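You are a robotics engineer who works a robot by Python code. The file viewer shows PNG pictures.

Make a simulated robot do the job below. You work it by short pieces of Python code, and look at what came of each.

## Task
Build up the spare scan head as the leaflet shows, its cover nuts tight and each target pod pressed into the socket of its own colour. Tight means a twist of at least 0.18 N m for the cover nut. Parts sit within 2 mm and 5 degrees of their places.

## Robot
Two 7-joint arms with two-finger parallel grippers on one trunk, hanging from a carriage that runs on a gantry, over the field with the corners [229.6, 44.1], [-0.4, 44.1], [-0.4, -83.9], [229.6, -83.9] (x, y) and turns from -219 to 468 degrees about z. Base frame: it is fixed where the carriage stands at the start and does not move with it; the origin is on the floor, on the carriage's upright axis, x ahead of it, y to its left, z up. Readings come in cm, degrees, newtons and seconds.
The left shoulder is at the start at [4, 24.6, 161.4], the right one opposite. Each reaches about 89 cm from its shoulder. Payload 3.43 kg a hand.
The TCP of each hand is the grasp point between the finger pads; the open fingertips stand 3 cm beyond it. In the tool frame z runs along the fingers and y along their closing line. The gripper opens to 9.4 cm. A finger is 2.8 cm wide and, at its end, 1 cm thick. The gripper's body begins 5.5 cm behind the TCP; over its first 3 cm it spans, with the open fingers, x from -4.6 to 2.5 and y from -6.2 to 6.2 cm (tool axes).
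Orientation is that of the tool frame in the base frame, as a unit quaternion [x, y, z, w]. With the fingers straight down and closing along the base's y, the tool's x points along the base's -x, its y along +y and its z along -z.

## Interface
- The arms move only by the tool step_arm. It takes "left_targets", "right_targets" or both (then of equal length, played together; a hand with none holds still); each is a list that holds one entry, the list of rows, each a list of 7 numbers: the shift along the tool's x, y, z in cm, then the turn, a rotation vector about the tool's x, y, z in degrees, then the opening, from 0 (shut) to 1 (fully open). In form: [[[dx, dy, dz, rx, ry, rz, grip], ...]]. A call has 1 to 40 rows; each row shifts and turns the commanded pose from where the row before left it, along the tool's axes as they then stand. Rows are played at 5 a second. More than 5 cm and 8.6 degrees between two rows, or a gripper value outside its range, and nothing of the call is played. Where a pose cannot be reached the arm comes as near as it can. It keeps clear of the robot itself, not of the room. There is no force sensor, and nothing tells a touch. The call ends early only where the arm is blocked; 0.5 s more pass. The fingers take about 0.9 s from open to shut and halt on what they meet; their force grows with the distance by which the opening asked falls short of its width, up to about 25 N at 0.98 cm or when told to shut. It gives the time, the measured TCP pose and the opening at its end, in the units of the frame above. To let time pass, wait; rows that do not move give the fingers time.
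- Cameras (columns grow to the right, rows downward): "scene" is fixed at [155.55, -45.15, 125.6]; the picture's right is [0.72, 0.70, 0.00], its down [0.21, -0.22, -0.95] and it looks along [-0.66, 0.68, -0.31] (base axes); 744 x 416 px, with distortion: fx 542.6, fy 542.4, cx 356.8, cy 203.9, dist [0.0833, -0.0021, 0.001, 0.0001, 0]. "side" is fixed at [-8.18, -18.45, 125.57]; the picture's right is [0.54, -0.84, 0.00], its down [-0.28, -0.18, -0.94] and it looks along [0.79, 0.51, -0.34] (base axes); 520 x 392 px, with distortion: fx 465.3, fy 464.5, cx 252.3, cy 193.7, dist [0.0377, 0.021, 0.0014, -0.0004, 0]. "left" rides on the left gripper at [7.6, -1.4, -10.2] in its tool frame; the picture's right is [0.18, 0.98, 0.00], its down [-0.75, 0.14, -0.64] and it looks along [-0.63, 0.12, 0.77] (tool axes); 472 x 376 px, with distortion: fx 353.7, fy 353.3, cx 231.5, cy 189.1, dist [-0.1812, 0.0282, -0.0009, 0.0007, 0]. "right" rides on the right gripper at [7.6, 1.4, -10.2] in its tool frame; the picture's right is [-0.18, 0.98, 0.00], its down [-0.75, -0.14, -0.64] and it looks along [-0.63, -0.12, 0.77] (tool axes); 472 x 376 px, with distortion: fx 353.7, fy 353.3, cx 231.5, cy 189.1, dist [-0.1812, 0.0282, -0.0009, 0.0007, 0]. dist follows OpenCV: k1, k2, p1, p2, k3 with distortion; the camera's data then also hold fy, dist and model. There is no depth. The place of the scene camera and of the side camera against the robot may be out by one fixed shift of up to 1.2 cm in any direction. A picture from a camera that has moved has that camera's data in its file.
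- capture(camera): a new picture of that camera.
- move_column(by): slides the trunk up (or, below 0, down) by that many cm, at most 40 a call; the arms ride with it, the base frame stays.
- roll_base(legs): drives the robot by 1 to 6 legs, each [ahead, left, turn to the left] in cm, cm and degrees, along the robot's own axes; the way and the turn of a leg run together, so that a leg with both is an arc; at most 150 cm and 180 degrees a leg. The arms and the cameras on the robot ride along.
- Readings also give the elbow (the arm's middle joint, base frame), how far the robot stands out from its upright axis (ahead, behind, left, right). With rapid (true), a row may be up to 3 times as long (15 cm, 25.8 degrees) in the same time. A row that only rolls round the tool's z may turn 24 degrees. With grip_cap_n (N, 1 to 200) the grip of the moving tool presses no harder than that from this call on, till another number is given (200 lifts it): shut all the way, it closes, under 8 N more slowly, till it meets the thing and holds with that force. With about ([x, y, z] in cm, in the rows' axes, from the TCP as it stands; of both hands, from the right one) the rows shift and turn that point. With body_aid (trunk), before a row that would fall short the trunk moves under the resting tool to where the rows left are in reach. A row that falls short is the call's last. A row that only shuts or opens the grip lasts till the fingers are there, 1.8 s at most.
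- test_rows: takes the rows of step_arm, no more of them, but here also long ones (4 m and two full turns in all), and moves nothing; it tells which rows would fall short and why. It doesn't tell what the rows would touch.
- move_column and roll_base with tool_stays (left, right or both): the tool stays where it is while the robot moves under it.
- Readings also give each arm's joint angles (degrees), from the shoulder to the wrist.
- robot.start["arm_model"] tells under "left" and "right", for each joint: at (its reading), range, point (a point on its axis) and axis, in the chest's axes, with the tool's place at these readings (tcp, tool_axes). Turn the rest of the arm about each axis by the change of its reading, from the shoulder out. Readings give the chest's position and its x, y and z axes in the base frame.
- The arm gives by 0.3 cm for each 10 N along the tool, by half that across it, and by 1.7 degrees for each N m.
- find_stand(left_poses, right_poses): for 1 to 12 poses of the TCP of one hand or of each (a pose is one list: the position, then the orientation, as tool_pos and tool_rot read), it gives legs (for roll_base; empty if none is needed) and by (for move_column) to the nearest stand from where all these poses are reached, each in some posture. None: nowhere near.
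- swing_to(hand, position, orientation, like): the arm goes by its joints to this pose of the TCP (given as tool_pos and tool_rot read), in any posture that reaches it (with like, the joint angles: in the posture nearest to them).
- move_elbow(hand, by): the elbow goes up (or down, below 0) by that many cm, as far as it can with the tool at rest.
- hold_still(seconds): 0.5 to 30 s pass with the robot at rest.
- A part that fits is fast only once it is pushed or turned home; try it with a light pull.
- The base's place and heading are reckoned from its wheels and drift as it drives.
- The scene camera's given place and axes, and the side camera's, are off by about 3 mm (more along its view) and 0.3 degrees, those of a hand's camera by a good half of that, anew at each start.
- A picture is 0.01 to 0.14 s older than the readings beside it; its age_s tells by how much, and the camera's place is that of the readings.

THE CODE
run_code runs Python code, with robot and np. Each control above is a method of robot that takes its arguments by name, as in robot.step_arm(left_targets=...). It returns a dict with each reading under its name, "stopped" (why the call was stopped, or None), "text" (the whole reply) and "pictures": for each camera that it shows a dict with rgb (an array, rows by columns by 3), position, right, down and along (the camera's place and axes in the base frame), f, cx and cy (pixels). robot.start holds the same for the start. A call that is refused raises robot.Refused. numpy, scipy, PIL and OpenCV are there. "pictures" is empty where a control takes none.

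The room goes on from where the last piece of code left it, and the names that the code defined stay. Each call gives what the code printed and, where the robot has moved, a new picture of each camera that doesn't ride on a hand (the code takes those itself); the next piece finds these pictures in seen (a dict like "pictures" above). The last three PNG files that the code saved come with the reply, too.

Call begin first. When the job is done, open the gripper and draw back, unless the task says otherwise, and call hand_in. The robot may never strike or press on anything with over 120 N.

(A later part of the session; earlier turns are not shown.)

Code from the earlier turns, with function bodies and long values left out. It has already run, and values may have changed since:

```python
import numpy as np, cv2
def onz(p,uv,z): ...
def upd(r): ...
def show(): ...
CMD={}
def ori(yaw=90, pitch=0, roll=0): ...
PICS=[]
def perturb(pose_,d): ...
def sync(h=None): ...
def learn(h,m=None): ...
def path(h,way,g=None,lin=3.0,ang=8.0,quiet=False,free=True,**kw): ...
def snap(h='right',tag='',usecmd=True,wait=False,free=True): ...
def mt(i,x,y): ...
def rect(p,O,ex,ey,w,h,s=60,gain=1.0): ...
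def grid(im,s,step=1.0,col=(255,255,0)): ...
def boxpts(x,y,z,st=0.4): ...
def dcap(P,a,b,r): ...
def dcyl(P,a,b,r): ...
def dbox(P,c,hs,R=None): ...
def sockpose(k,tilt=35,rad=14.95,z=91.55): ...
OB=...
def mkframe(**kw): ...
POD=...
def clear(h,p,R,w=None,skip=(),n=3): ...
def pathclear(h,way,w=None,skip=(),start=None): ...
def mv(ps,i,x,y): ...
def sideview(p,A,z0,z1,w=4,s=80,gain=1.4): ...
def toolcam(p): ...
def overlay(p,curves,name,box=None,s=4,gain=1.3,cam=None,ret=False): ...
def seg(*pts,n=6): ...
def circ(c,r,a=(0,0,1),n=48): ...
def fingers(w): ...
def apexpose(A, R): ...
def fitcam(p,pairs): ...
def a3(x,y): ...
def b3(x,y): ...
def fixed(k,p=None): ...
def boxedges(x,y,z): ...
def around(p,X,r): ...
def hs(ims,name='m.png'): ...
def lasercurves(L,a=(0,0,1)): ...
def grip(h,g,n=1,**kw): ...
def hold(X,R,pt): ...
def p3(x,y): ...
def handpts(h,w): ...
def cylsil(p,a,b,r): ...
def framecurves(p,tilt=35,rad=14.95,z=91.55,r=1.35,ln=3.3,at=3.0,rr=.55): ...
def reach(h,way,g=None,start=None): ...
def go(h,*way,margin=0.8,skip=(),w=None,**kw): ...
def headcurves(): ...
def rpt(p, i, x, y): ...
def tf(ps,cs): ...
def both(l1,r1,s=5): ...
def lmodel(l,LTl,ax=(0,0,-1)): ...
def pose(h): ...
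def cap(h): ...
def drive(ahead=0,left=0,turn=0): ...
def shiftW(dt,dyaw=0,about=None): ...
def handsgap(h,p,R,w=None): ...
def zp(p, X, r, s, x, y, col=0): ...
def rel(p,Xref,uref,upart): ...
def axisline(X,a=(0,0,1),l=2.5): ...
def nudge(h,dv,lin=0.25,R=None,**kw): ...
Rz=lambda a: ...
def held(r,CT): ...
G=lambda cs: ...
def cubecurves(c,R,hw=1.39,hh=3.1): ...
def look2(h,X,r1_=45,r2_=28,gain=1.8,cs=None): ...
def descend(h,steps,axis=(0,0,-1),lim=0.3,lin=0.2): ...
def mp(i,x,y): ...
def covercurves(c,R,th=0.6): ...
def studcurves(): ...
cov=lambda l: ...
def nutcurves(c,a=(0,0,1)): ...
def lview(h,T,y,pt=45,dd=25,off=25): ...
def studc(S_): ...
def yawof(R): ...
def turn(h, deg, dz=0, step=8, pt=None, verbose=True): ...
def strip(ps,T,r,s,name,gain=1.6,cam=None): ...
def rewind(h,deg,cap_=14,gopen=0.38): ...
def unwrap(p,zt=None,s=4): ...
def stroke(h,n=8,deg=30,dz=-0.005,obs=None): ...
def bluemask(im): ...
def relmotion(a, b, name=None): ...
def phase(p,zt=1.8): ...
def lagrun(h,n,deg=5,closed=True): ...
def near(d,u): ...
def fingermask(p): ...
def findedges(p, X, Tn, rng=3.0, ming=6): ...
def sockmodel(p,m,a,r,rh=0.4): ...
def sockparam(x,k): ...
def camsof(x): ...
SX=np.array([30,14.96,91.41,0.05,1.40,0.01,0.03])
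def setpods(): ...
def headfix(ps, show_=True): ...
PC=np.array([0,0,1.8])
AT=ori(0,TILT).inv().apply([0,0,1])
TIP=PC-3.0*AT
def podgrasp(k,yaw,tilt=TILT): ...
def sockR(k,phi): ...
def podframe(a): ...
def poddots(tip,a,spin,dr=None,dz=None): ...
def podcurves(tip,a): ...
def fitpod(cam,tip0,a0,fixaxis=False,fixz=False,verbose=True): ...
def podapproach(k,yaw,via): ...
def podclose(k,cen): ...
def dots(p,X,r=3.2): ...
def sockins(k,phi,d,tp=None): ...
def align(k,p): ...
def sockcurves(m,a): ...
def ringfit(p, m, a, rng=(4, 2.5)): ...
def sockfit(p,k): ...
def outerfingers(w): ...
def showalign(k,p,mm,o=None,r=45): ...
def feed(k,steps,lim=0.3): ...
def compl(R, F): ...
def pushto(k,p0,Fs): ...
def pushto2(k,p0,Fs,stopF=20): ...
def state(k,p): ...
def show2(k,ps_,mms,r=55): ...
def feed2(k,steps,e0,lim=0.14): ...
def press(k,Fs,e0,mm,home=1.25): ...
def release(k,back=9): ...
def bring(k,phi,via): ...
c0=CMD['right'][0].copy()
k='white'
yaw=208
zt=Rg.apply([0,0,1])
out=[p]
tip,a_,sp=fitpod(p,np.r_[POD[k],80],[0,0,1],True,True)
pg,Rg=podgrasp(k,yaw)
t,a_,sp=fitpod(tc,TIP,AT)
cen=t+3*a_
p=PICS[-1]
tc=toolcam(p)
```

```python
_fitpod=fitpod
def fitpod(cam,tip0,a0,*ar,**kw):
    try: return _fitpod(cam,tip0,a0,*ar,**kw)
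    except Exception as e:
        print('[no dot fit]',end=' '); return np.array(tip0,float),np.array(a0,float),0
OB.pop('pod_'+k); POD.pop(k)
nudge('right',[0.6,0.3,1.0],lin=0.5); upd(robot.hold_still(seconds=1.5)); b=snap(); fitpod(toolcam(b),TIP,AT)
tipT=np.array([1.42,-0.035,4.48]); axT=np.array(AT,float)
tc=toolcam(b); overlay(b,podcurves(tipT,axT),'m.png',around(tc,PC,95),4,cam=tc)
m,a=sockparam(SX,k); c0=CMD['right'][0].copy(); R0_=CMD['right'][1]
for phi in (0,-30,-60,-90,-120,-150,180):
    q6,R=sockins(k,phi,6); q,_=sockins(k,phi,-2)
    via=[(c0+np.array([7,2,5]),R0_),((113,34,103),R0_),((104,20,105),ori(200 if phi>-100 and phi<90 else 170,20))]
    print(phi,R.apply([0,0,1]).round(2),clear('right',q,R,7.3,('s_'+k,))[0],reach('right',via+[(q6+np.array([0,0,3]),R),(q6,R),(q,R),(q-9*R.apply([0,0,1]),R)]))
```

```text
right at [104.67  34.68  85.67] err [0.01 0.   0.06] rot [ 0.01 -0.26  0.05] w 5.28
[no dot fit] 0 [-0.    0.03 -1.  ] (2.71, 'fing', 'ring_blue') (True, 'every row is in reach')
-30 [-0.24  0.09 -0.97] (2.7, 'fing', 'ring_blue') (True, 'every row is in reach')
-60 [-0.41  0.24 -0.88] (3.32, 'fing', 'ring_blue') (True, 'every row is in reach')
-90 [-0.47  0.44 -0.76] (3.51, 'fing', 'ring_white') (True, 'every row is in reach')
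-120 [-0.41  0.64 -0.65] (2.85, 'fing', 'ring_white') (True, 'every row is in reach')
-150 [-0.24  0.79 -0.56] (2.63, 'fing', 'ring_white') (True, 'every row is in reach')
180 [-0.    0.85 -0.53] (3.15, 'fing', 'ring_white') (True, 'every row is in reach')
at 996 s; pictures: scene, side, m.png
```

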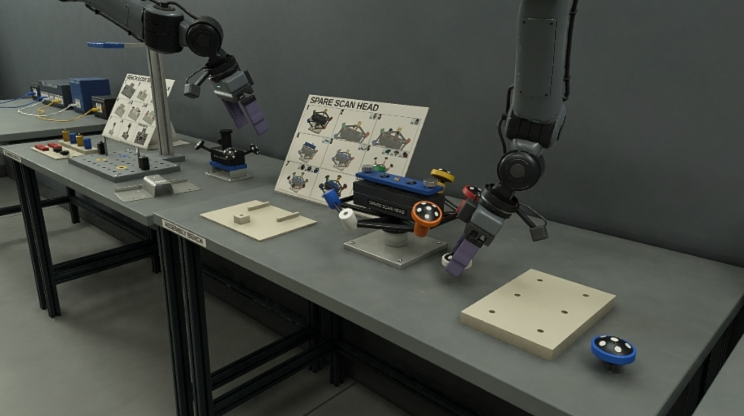

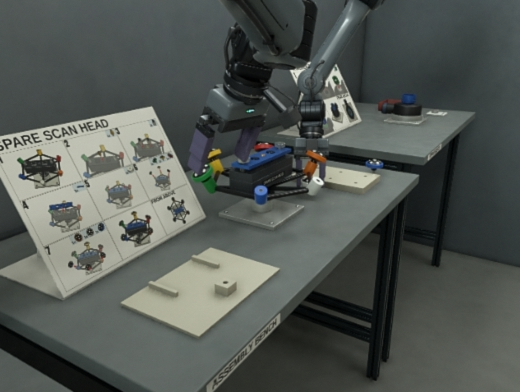

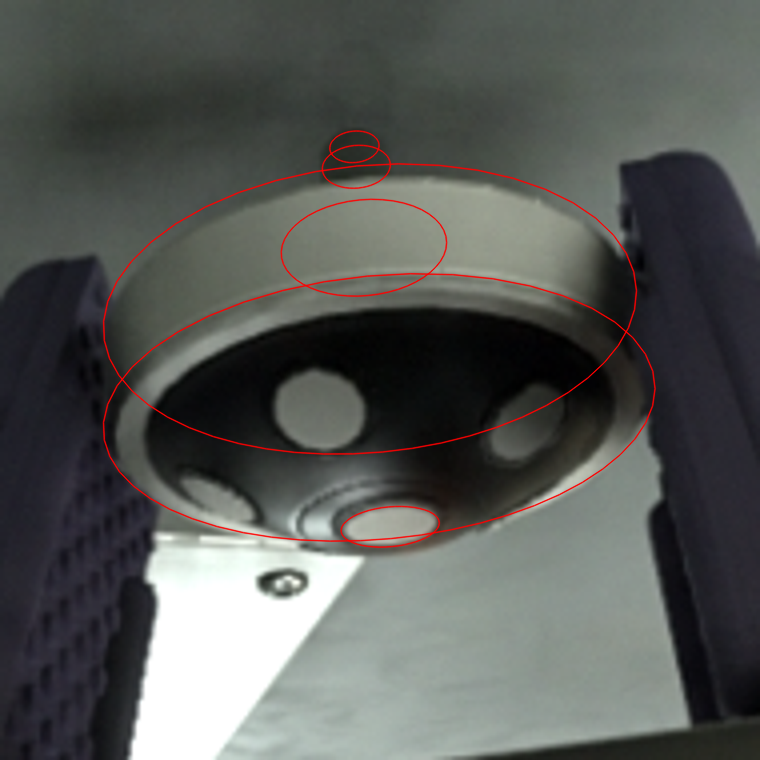

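```python
phi=-70
lat,ax,mm=bring(k,phi,[(c0+np.array([7,2,5]),None,1.5),((113,34,103),None),((104,20,105),ori(200,20))]); show()
```

```text
right at [ 86.47  18.62 100.71] err [ 0.01  0.07 -0.03] rot [ 0.22  0.09 -0.07] w 5.28
right at [86.49 20.46 97.86] err [0.03 0.16 0.15] rot [0.16 0.06 0.08] w 5.28
pod tip [ 1.33 -0.04  4.54] axis [-0.45  0.   -0.89] tilt [-1.24  0.  ] n 3 maxres 0.00
socket shift [-0.07  0.05  0.09] n 42 tip above 2.53 lateral [0.13 0.02 0.01] in tool [ 0.11  0.03 -0.06] angle 0.1
right at [86.44 21.12 96.16] err [-0.02 -0.08  0.01] rot [0.16 0.06 0.08] w 5.28
pod tip [ 1.28 -0.03  4.59] axis [-0.45 -0.   -0.9 ] tilt [-1.47 -0.18] n 3 maxres 0.00
socket shift [-0.06 -0.03  0.06] n 35 tip above 0.68 lateral [ 0.06 -0.08 -0.05] in tool [ 0.02  0.11 -0.01] angle 0.1
left [ 51.88  25.82 105.69] z [ 0.07  0.42 -0.91] y [-0.99  0.17  0.  ] w 9.4 q [-14.7, 58.3, -68.9, 134.4, 41.9, -59.0, 30.4] elb [20.27, 5.97, 134.66]
right [86.43 21.09 96.14] z [-0.44  0.3  -0.84] y [ 0.34 -0.81 -0.47] w 5.28 q [27.7, 54.2, -119.4, 114.9, 26.1, -32.0, -28.6] elb [122.53, 18.79, 134.25]
base [71.97, 6.22, 90.2] chest [72.0, 6.1, 154.44] t 1004.9
at 1005 s; pictures: scene, side, m.png
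```

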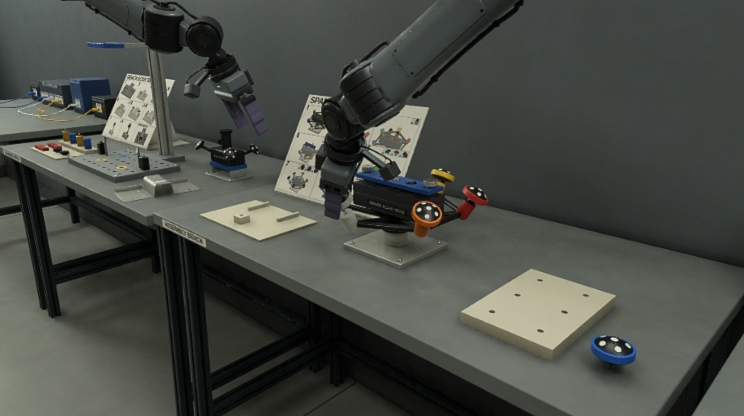

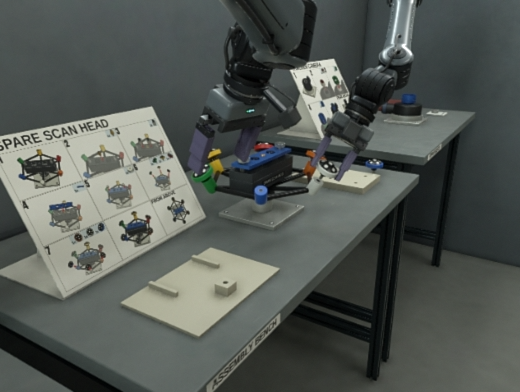

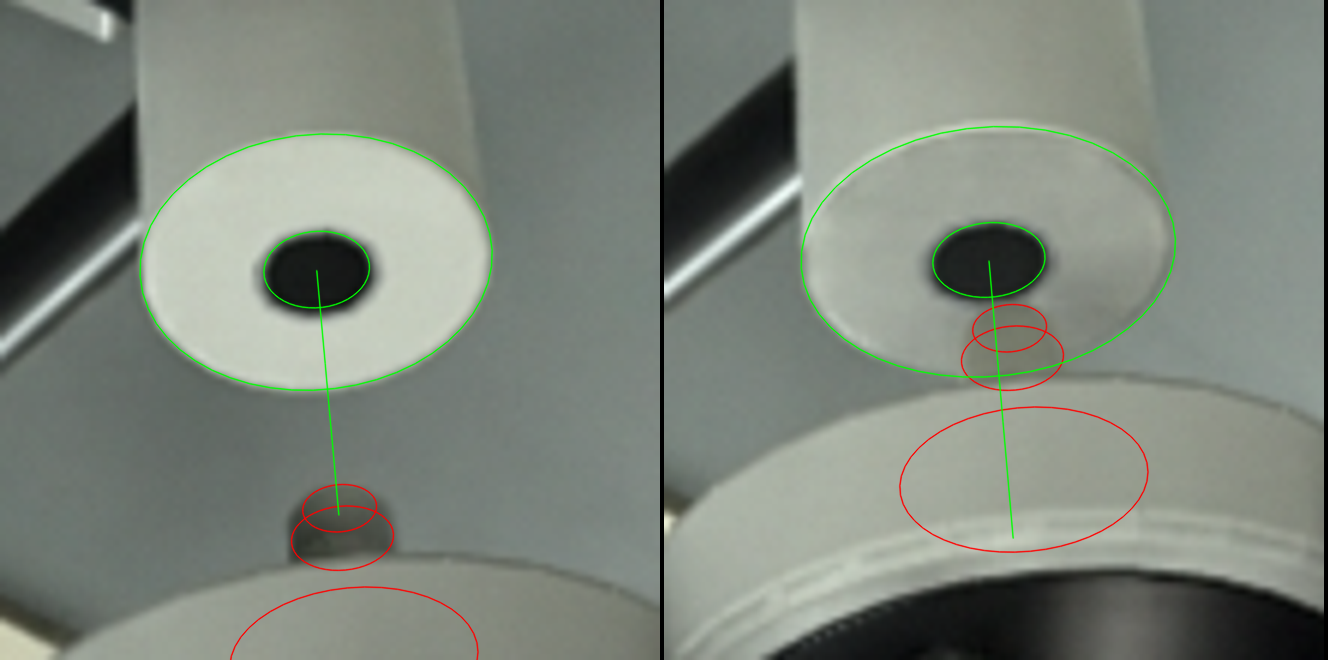

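```python
nudge('right',-0.6*lat); p=snap(wait=True); lat,ax,mm=align(k,p); e0=p['fused'][0]-CMD['right'][0]; print('e0',e0)
ps0=feed2(k,[ax-0.15,0.25,0.25,0.25,0.2],e0,lim=0.16)
t,R=ps0[-1]['fused']; dep=-(t+R.apply(tipT)-mm)@a
if dep>0.33:
    grip('right',0,1,grip_cap_n=200)
    ps=press(k,[12,16,18,20,20,22,22,22,22,22],e0,mm,home=1.2); pp=ps[-1]
    show2(k,[ps[0],pp],[mm,mm])
else: show2(k,[ps0[0],ps0[-1]],[mm,mm])
```

```text
right at [86.34 21.2  96.2 ] err [-0.09 -0.01  0.03] rot [0.11 0.05 0.08] w 5.28
socket shift [-0.09  0.    0.1 ] n 32 tip above 0.67 lateral [ 0.02 -0.03 -0.02] in tool [ 0.01  0.04 -0.  ] angle 0.1
e0 [-0.03 -0.02  0.02]
depth -0.02 lag -0.13 lat [0.05 0.07 0.04] slip [-0.01 -0.    0.03] w 5.28
depth 0.19 lag -0.09 lat [-0.01 -0.05 -0.03] slip [-0.04 -0.01  0.07] w 5.28
depth 0.34 lag 0.01 lat [ 0.02 -0.06 -0.03] slip [-0.04 -0.01  0.07] w 5.28
depth 0.67 lag -0.07 lat [0.05 0.01 0.  ] slip [-0.06 -0.01  0.09] w 5.28
depth 0.78 lag 0.01 lat [ 0.04 -0.   -0.  ] slip [-0.06 -0.01  0.09] w 5.28
right width 5.25 [-0.01 -0.03  0.01]
F 12 depth 0.92 off [ 0.04 -0.06 -0.03] force ax 3.6 side [ 2.1 -2.2 -1.3] slip [-0.12 -0.02  0.17] rot [0.2 0.4 0.1]
F 16 depth 1.22 off [ 0.11 -0.03 -0.02] force ax 3.2 side [7.4 2.4 1.4] slip [-0.09 -0.02  0.14] rot [ 0.2  0.3 -0.1]
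F 18 depth 1.35 off [ 0.06 -0.03 -0.02] force ax 13.2 side [-1.4  2.1  1.2] slip [-0.07 -0.02  0.11] rot [0.  0.3 0.1]
F 20 depth 1.35 off [ 0.05 -0.03 -0.02] force ax 20.0 side [-0.3 -0.2 -0.1] slip [-0.   -0.01  0.02] rot [0.  0.3 0.1]
at 1013 s; pictures: scene, side, m.png
```

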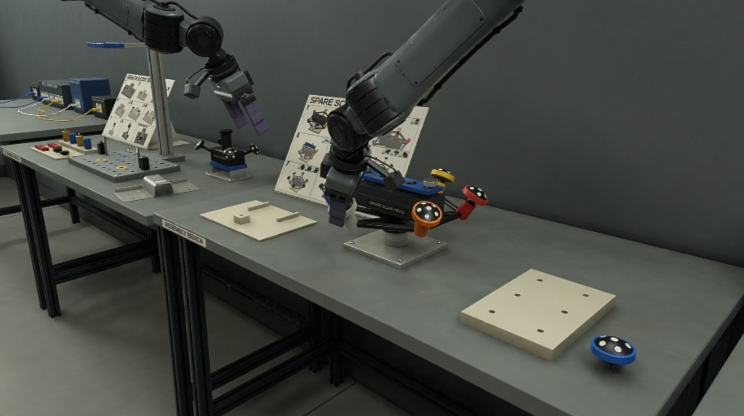

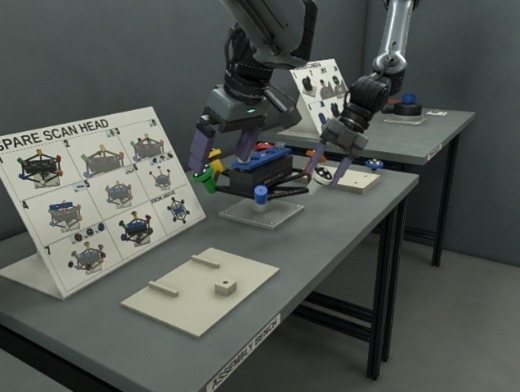

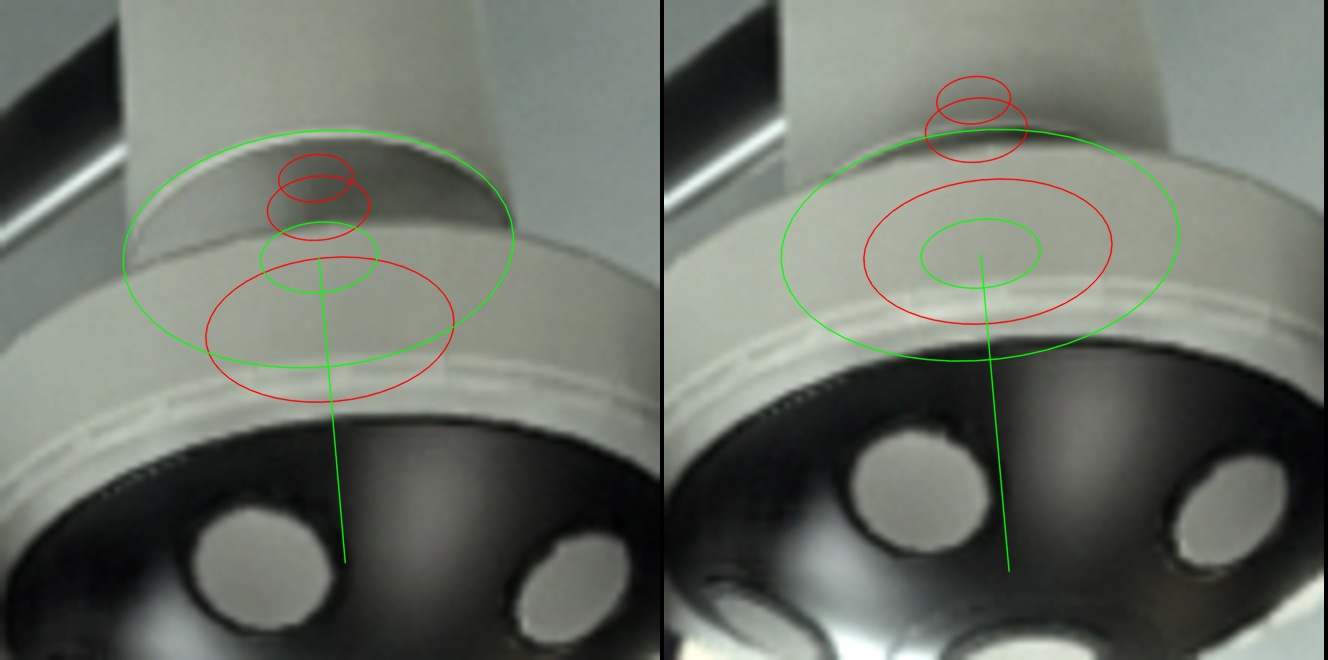

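```python
ps=press(k,[24,4,-4,-5,3],e0,mm,home=9)
p=release(k); overlay(p,[],'a.png',around(p,m+2*a,66),4,gain=1.2)
k='blue'; print(POD)
for yaw in (60,75,90,105,120):
    pg,Rg=podgrasp(k,yaw); zt=Rg.apply([0,0,1])
    way=[((100,17,106),ori(160,25)),((124,20,104),ori(110,25)),(pg-9*zt,Rg),(pg,Rg)]
    print(yaw,clear('right',pg,Rg,7.3,('pod_blue','table'))[:2],pathclear('right',[(np.array(x[0],float),x[1]) for x in way],7.3,('pod_blue','table')),reach('right',way))
```

```text
F 24 depth 1.36 off [ 0.04 -0.04 -0.02] force ax 24.0 side [-0.7 -0.5 -0.3] slip [-0.02 -0.01  0.03] rot [0.  0.3 0.1]
F 4 depth 1.37 off [ 0.06 -0.04 -0.02] force ax 3.7 side [0.2 0.3 0.2] slip [-0.01 -0.    0.03] rot [0.  0.1 0.1]
F -4 depth 1.37 off [ 0.06 -0.04 -0.02] force ax -4.0 side [ 0.  -0.1 -0.1] slip [-0.02 -0.    0.04] rot [0.  0.1 0.1]
F -5 depth 1.37 off [ 0.06 -0.04 -0.02] force ax -5.1 side [0.  0.2 0.1] slip [-0.1  -0.02  0.14] rot [0.  0.1 0.1]
F 3 depth 1.37 off [ 0.06 -0.05 -0.03] force ax 3.0 side [0.1 0.  0. ] slip [-0.02 -0.    0.04] rot [-0.1  0.1  0.1]
right width 5.85 [-0.04 -0.02 -0.07]
right width 7.33 [-0.05 -0.02 -0.06]
right at [ 90.26  19.64 101.82] err [-0.17  0.12 -0.12] rot [-0.13  0.08  0.13] w 7.33
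pod tip [85.66 24.33 90.35] axis [ 0.01 -0.5   0.86] tilt [ 0.61 -0.18] n 4 maxres 0.02
depth 1.2610190011744498 lat [0.02 0.06 0.03]
{'blue': array([134.32,  26.26])}
60 [(1.58, 'fing', 'rack'), (6.37, 'body', 'rack')] (1.58, 'fing', 'rack') (True, 'every row is in reach')
75 [(1.52, 'fing', 'rack'), (6.37, 'body', 'rack')] (1.52, 'fing', 'rack') (True, 'every row is in reach')
90 [(1.69, 'fing', 'rack'), (6.62, 'body', 'rack')] (1.69, 'fing', 'rack') (True, 'every row is in reach')
105 [(1.66, 'fing', 'rack'), (7.37, 'body', 'rack')] (1.66, 'fing', 'rack') (True, 'every row is in reach')
120 [(1.68, 'fing', 'rack'), (8.31, 'body', 'rack')] (1.68, 'fing', 'rack') (True, 'every row is in reach')
at 1020 s; pictures: scene, side, a.png
```

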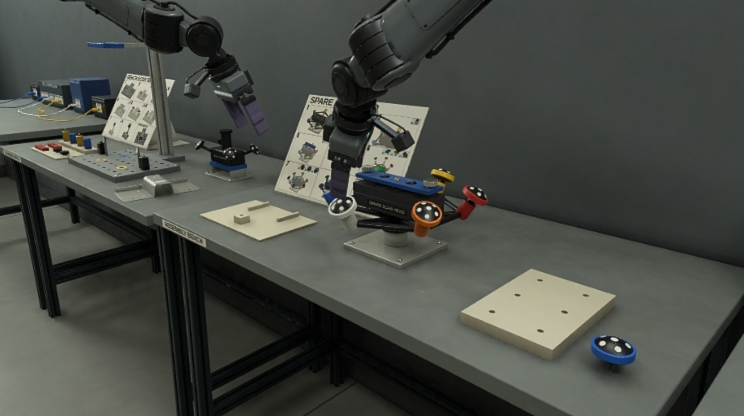

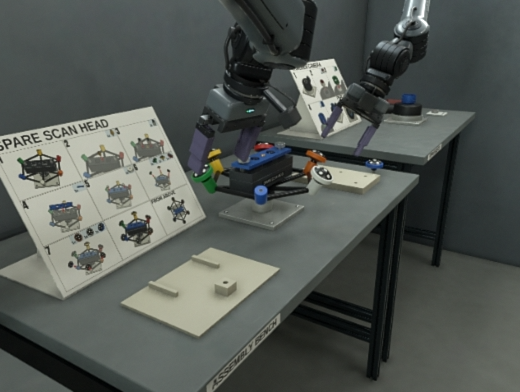

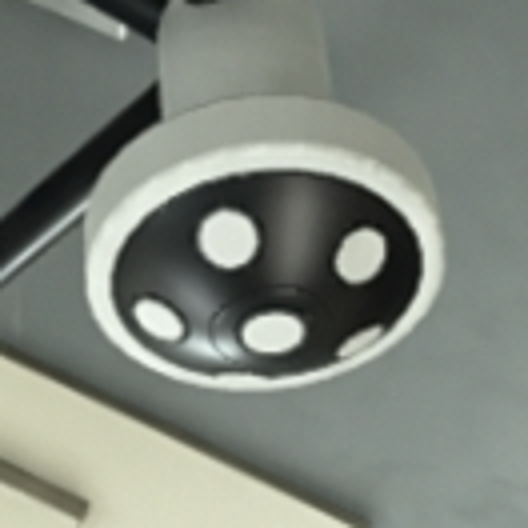

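```python
yaw=90
pg,Rg=podgrasp(k,yaw); zt=Rg.apply([0,0,1])
go('right',((100,17,106),ori(160,25)),((124,20,104),ori(110,25)),(pg-9*zt,Rg),g=0.78,ang=7)
p=snap(wait=True); tip,a_,sp=fitpod(p,np.r_[POD[k],80],[0,0,1],True,True); print(POD[k],OB['rack'])
overlay(p,podcurves(tip,a_),'m.png',None,2); show()
```

```text
right at [134.48  21.3   92.38] err [ 0.16  0.12 -0.16] rot [-0.01 -0.    0.02] w 7.33
pod tip [134.39  26.19  80.06] axis [-0. -0.  1.] tilt [-0.01 -0.02] n 6 maxres 0.24
[134.32  26.26] ('box', (120.66, 33.6, 80.9), (7.2, 11.2, 1.0))
left [ 51.99  25.87 105.92] z [ 0.07  0.42 -0.91] y [-0.99  0.17  0.  ] w 9.4 q [-14.8, 58.4, -69.0, 134.7, 42.3, -59.2, 29.9] elb [20.14, 5.91, 134.48]
right [134.46  21.33  92.41] z [ 0.    0.47 -0.88] y [-1. -0. -0.] w 7.33 q [24.6, 75.9, -125.3, 73.2, 37.3, -0.9, 99.5] elb [128.96, 12.75, 143.66]
base [71.97, 6.22, 90.2] chest [72.05, 5.97, 154.37] t 1025.6
at 1026 s; pictures: scene, side, m.png
```

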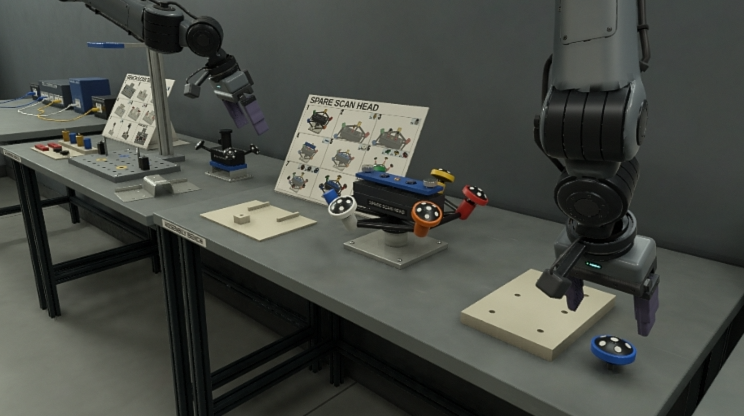

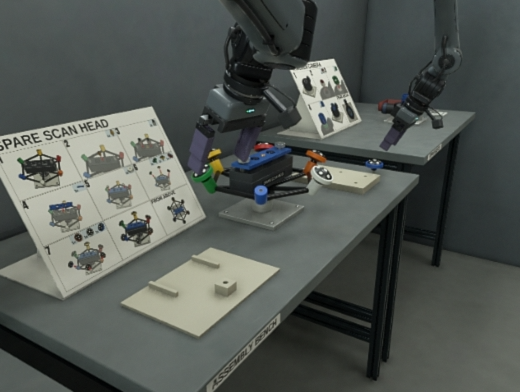

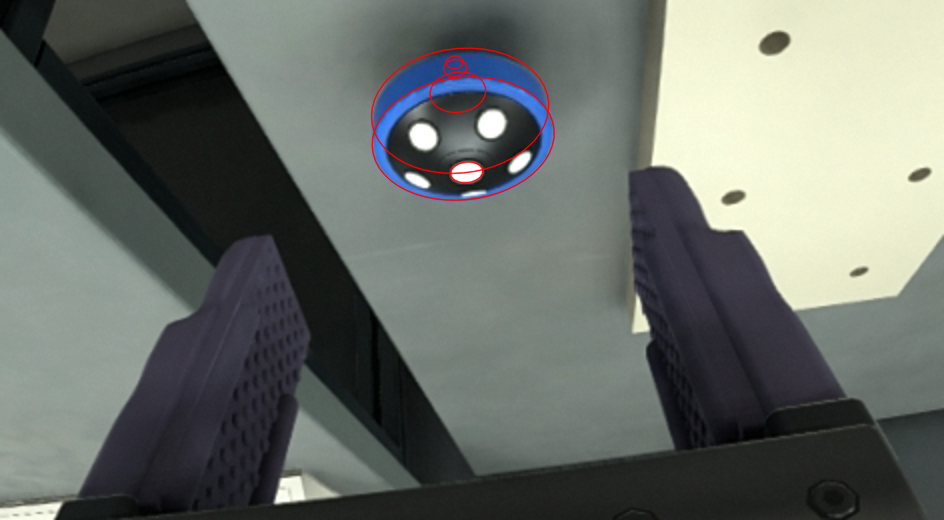

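```python
print(onz(p,[(657/2,100/2),(634/2,330/2)],81.9) if True else '')
POD[k]=tip[:2]; setpods(); pg,Rg=podgrasp(k,yaw); out=[p]
go('right',(pg-4.5*zt,Rg),lin=1.5,margin=0.3); p=snap(wait=True); out.append(p)
tip,a_,sp=fitpod(p,np.r_[POD[k],80],[0,0,1],True,True); assert np.linalg.norm(tip[:2]-POD[k])<0.35
POD[k]=tip[:2]; setpods(); pg,Rg=podgrasp(k,yaw)
go('right',(pg,Rg),lin=0.9,margin=0.3,skip=('pod_'+k,)); p=snap(wait=True)
tc=toolcam(p); t,a_,sp=fitpod(tc,TIP,AT); cen=t+3*a_; print('rim centre',cen)
overlay(p,podcurves(t,a_),'m.png',None,2,cam=tc)
```

```text
[[128.14  27.52  81.9 ]
 [128.    44.89  81.9 ]]
right at [134.34  23.19  88.47] err [-0.05 -0.04 -0.09] rot [-0.03 -0.18  0.06] w 7.33
pod tip [134.37  26.29  80.08] axis [-0. -0.  1.] tilt [-0.01 -0.  ] n 5 maxres 0.10
right at [134.37  25.36  84.65] err [-0.   -0.08  0.06] rot [-0.16 -0.16 -0.02] w 7.33
pod tip [1.29 0.03 4.61] axis [-0.46 -0.   -0.89] tilt [-0.78 -0.11] n 4 maxres 0.17
rim centre [-0.09  0.03  1.94]
at 1029 s; pictures: scene, side, m.png
```

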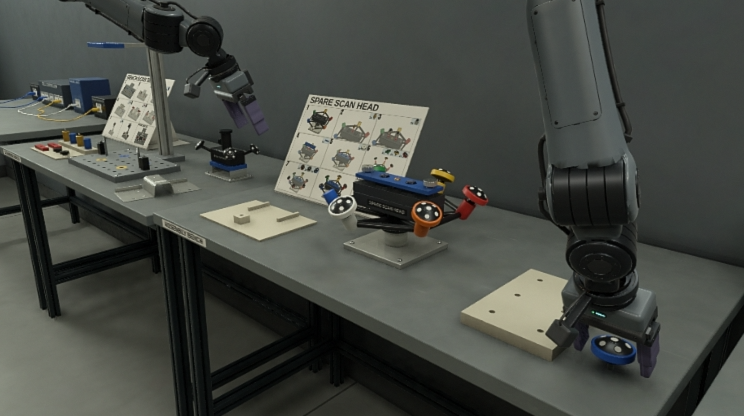

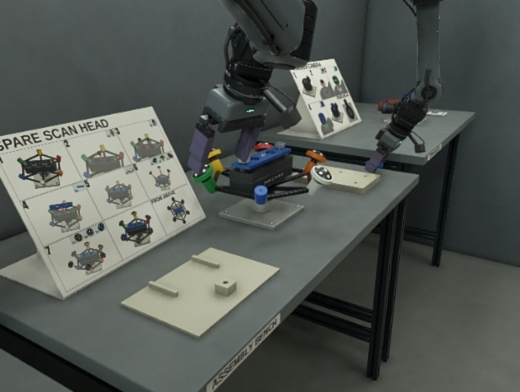

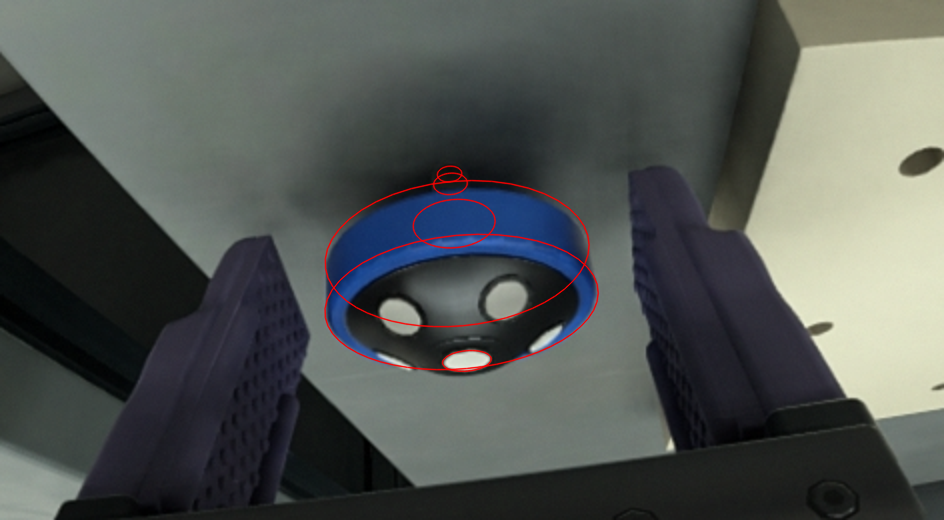

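```python
t1=podclose(k,cen)
tipT,axT,_=fitpod(toolcam(PICS[-1]),TIP,AT,fixaxis=True)
m,a=sockparam(SX,k); c0=CMD['right'][0].copy(); R0_=CMD['right'][1]
for phi in (20,0,-20,-40,-60):
    q6,R=sockins(k,phi,6); q,_=sockins(k,phi,-2)
    via=[(c0+np.array([0,0,8]),R0_),((124,22,104),ori(110,25)),((100,24,108),ori(160,12)),((80,26,107),ori(190,5))]
    print(phi,R.apply([0,0,1]).round(2),clear('right',q,R,7.3,('s_'+k,))[0],'gap',handsgap('right',q6+np.array([0,0,3]),R),reach('right',via+[(q6+np.array([0,0,3]),R),(q6,R),(q,R),(q-9*R.apply([0,0,1]),R)]))
```

```text
right width 5.92 [-0.03 -0.04  0.04]
right width 5.25 [-0.03 -0.04  0.03]
right width 5.23 [-0.03 -0.04  0.03]
pod tip [ 1.29 -0.03  4.59] axis [-0.46 -0.   -0.89] tilt [-0.73 -0.14] n 3 maxres 0.00
right at [134.28  25.3   85.65] err [-0.1  -0.1   0.04] rot [-0.12 -0.1  -0.03] w 5.23
pod tip [ 1.23 -0.05  4.64] axis [-0.45 -0.   -0.89] tilt [-1.27 -0.03] n 4 maxres 0.17
pod tip [ 1.36 -0.04  4.56] axis [-0.47 -0.   -0.88] tilt [-0.04 -0.01] n 4 maxres 0.65
20 [ 0.13 -0.11 -0.99] (2.68, 'fing', 'ring_blue') gap 4.882908028552769 (True, 'every row is in reach')
0 [ 0.03  0.02 -1.  ] (2.74, 'fing', 'ring_green') gap 6.207647956006887 (True, 'every row is in reach')
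-20 [-0.03  0.17 -0.99] (2.66, 'fing', 'ring_green') gap 6.520335099647444 (True, 'every row is in reach')
-40 [-0.04  0.33 -0.94] (1.62, 'fing', 'cover') gap 6.077368020635147 (True, 'every row is in reach')
-60 [ 0.    0.47 -0.88] (1.16, 'fing', 'body') gap 4.625409321973204 (True, 'every row is in reach')
at 1035 s; pictures: scene, side, m.png
```

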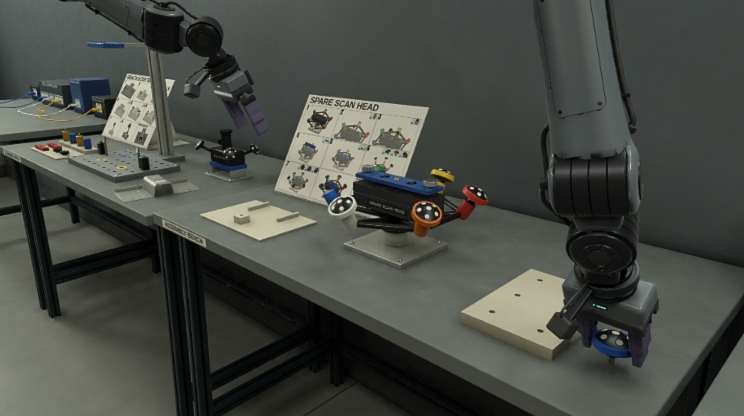

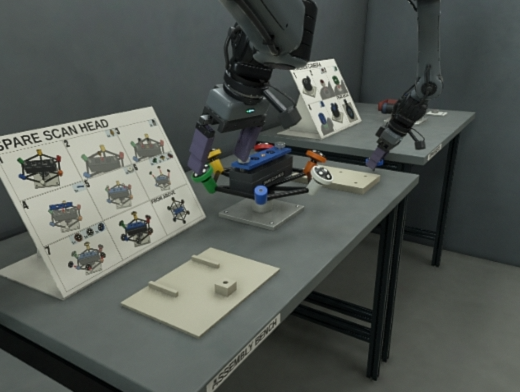

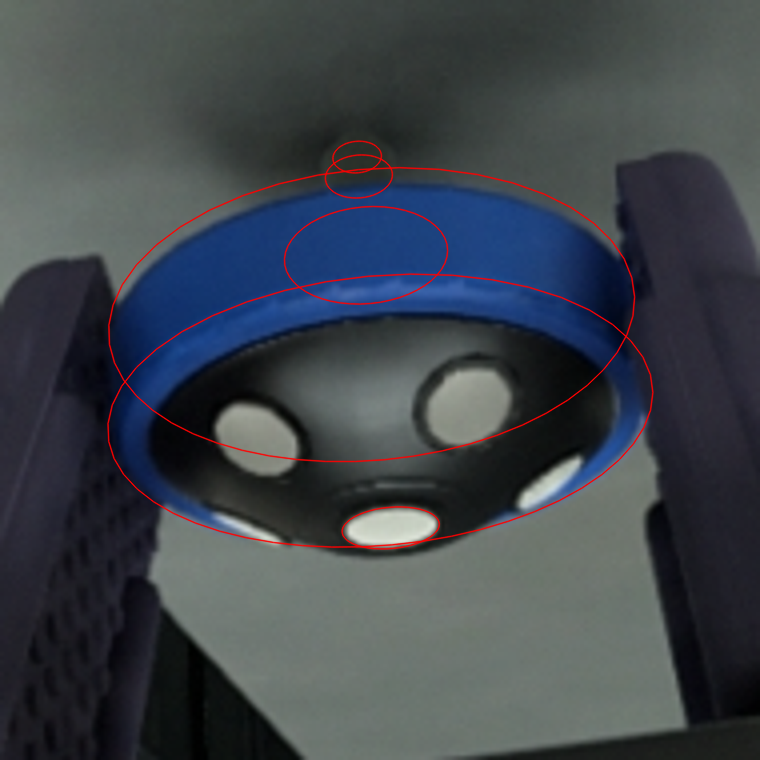

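```python
go('left',((44,26,106),ori(80,22)),ang=6)
phi=0
lat,ax,mm=bring(k,phi,[(c0+np.array([0,0,8]),None,1.5),((124,22,104),ori(110,25)),((100,24,108),ori(160,12)),((80,26,107),ori(190,5))]); show()
```

```text
left at [ 43.85  26.03 105.75] err [-0.15  0.03 -0.25] rot [-0.01 -0.25 -0.19] w 9.4
right at [ 68.7   28.92 101.17] err [-0.09  0.12  0.06] rot [-0.24  0.15 -0.19] w 5.23
right at [70.23 29.84 98.22] err [-0.08  0.15  0.14] rot [-0.16  0.29 -0.33] w 5.23
pod tip [ 1.24 -0.04  4.66] axis [-0.46 -0.   -0.89] tilt [-0.86 -0.09] n 3 maxres 0.00
socket shift [-0.16  0.06  0.04] n 43 tip above 2.52 lateral [0.14 0.01 0.08] in tool [ 0.13  0.06 -0.07] angle 0.3
right at [71.3  30.21 96.53] err [0.21 0.07 0.01] rot [ 0.09 -0.24  0.17] w 5.23
pod tip [ 1.27 -0.03  4.64] axis [-0.46 -0.   -0.89] tilt [-0.71 -0.17] n 3 maxres 0.00
socket shift [-0.06  0.    0.02] n 36 tip above 0.64 lateral [0.18 0.06 0.1 ] in tool [ 0.18  0.04 -0.1 ] angle 0.1
left [ 43.86  25.98 105.74] z [ 0.07  0.37 -0.93] y [-0.98  0.18 -0.  ] w 9.4 q [-14.0, 77.7, -60.9, 135.0, 10.6, -50.8, 65.9] elb [14.83, 9.19, 144.53]
right [71.3  30.23 96.53] z [ 0.03  0.02 -1.  ] y [ 0.5  -0.86  0.  ] w 5.23 q [61.6, 0.1, -122.2, 92.1, -61.0, -30.6, 62.9] elb [94.21, 39.2, 136.3]
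base [71.97, 6.22, 90.2] chest [72.14, 6.12, 154.3] t 1046.0
at 1046 s; pictures: scene, side, m.png
```

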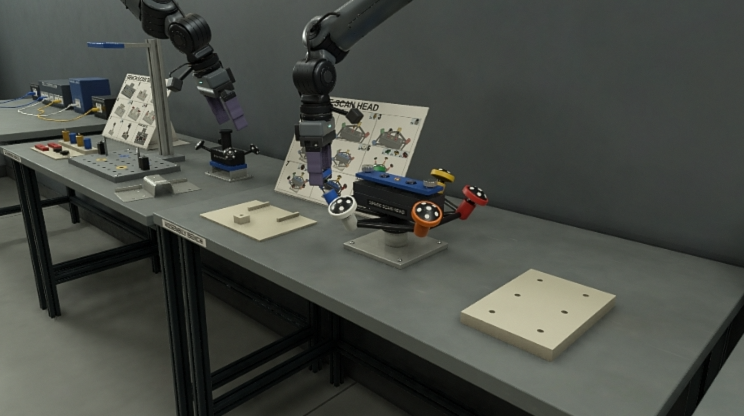

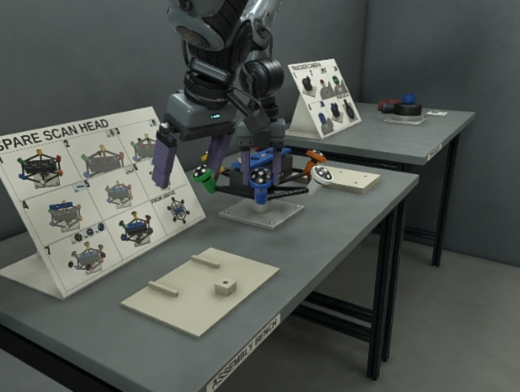

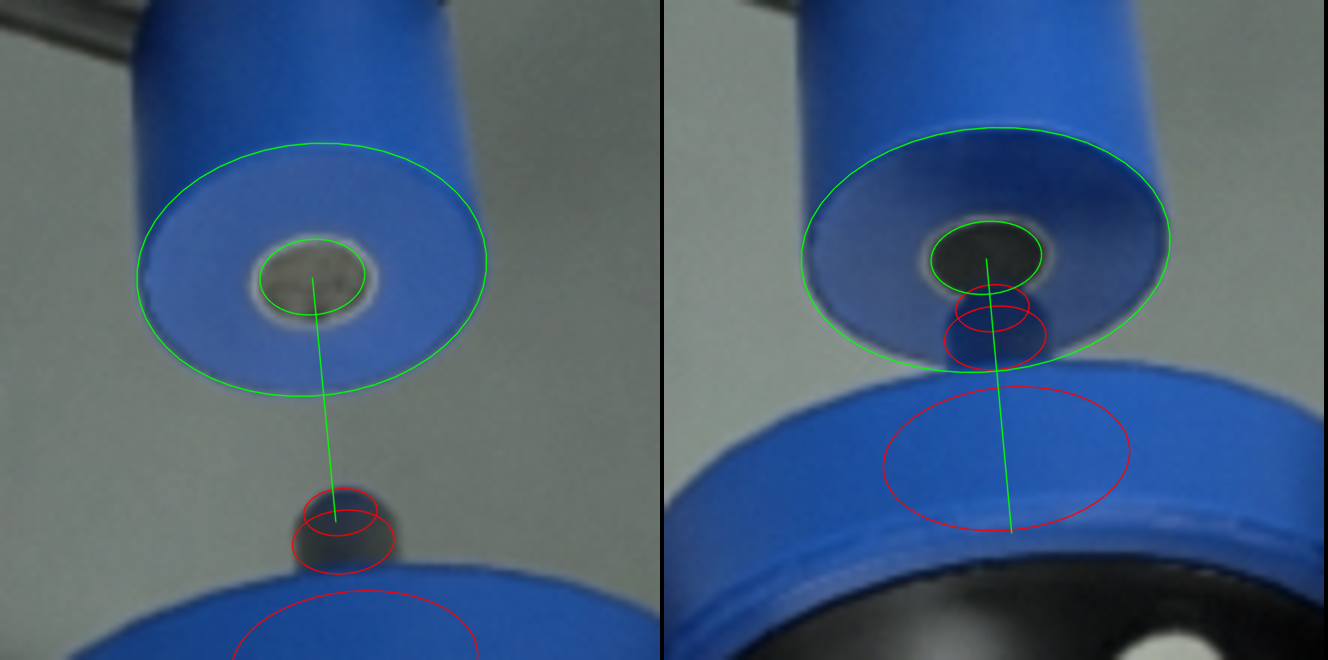

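```python
nudge('right',-0.8*lat); p=snap(wait=True); lat,ax,mm=align(k,p)
if np.linalg.norm(lat)>0.09:
    nudge('right',-0.7*lat); p=snap(wait=True); lat,ax,mm=align(k,p)
e0=p['fused'][0]-CMD['right'][0]; print('e0',e0)
ps0=feed2(k,[ax-0.15,0.25,0.25,0.25,0.2],e0,lim=0.16)
show2(k,[ps0[0],ps0[-1]],[mm,mm])
```

```text
right at [70.93 30.15 96.55] err [-0.06  0.03  0.08] rot [ 0.07 -0.18  0.12] w 5.23
socket shift [-0.1  -0.01  0.04] n 36 tip above 0.68 lateral [-0.01 -0.   -0.01] in tool [-0.01 -0.    0.01] angle 0.2
e0 [-0.02  0.01  0.05]
depth -0.14 lag -0.01 lat [-0.03  0.   -0.01] slip [-0.04  0.    0.05] w 5.23
depth 0.08 lag 0.02 lat [-0.03  0.05 -0.  ] slip [-0.04  0.    0.05] w 5.23
depth 0.28 lag 0.07 lat [0.08 0.09 0.06] slip [-0.07 -0.    0.07] w 5.23
depth 0.46 lag 0.14 lat [-0.02 -0.01 -0.02] slip [-0.06  0.    0.07] w 5.23
depth 0.68 lag 0.12 lat [-0.01 -0.02 -0.01] slip [-0.11 -0.01  0.1 ] w 5.23
at 1051 s; pictures: scene, side, m.png
```

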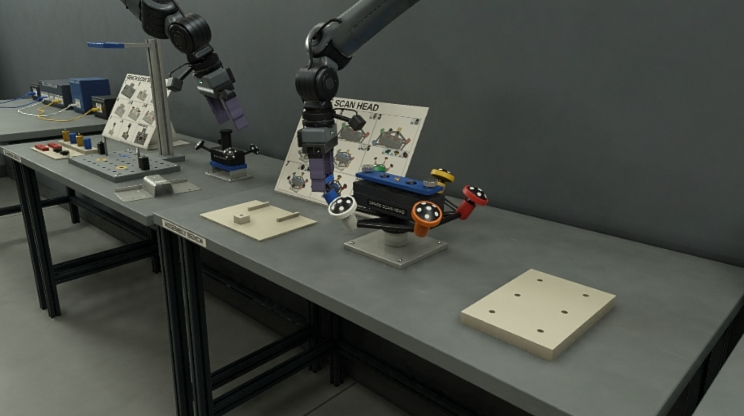

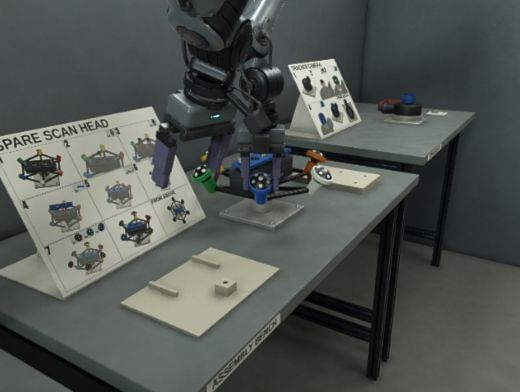

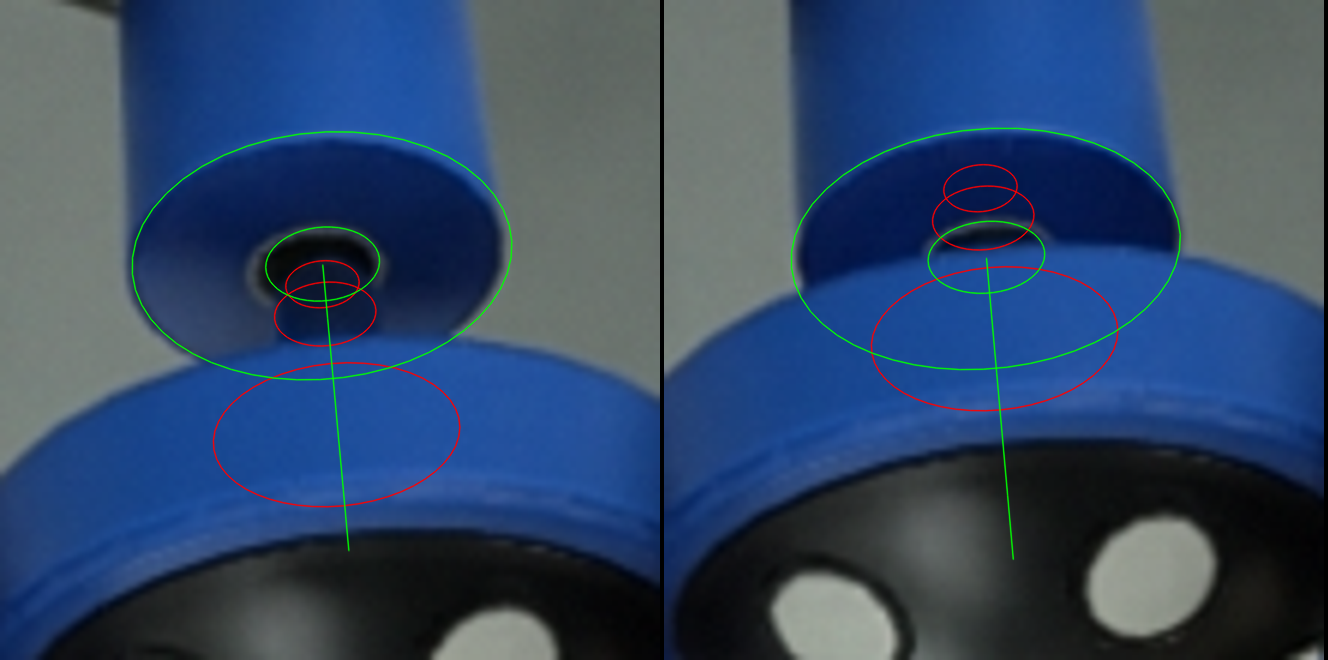

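```python
grip('right',0,1,grip_cap_n=200)
ps=press(k,[12,16,18,20,20,22,22,22,22,22],e0,mm,home=1.2); pp=ps[-1]
show2(k,[ps[0],pp],[mm,mm])
```

```text
right width 5.19 [-0.17  0.03  0.19]
F 12 depth 0.76 off [0.05 0.06 0.04] force ax 7.4 side [3.8 5.5 3.5] slip [-0.08  0.    0.08] rot [ 0.3 -0.3  0.1]
F 16 depth 0.94 off [-0.03  0.05  0.  ] force ax 9.6 side [-1.6  0.1 -0.8] slip [-0.07  0.    0.08] rot [ 0.3 -0.   0.2]
F 18 depth 1.17 off [0.01 0.01 0.01] force ax 8.5 side [ 4.4 -0.7  2. ] slip [-0.08  0.    0.08] rot [ 0.2 -0.1  0.1]
F 20 depth 1.32 off [0.05 0.03 0.03] force ax 13.1 side [4.1 1.9 2.6] slip [-0.08  0.    0.07] rot [ 0.2 -0.1  0.2]
F 20 depth 1.32 off [0.05 0.03 0.03] force ax 19.7 side [0.2 0.6 0.3] slip [-0.08 -0.    0.08] rot [ 0.2 -0.   0.2]
at 1054 s; pictures: scene, side, m.png
```

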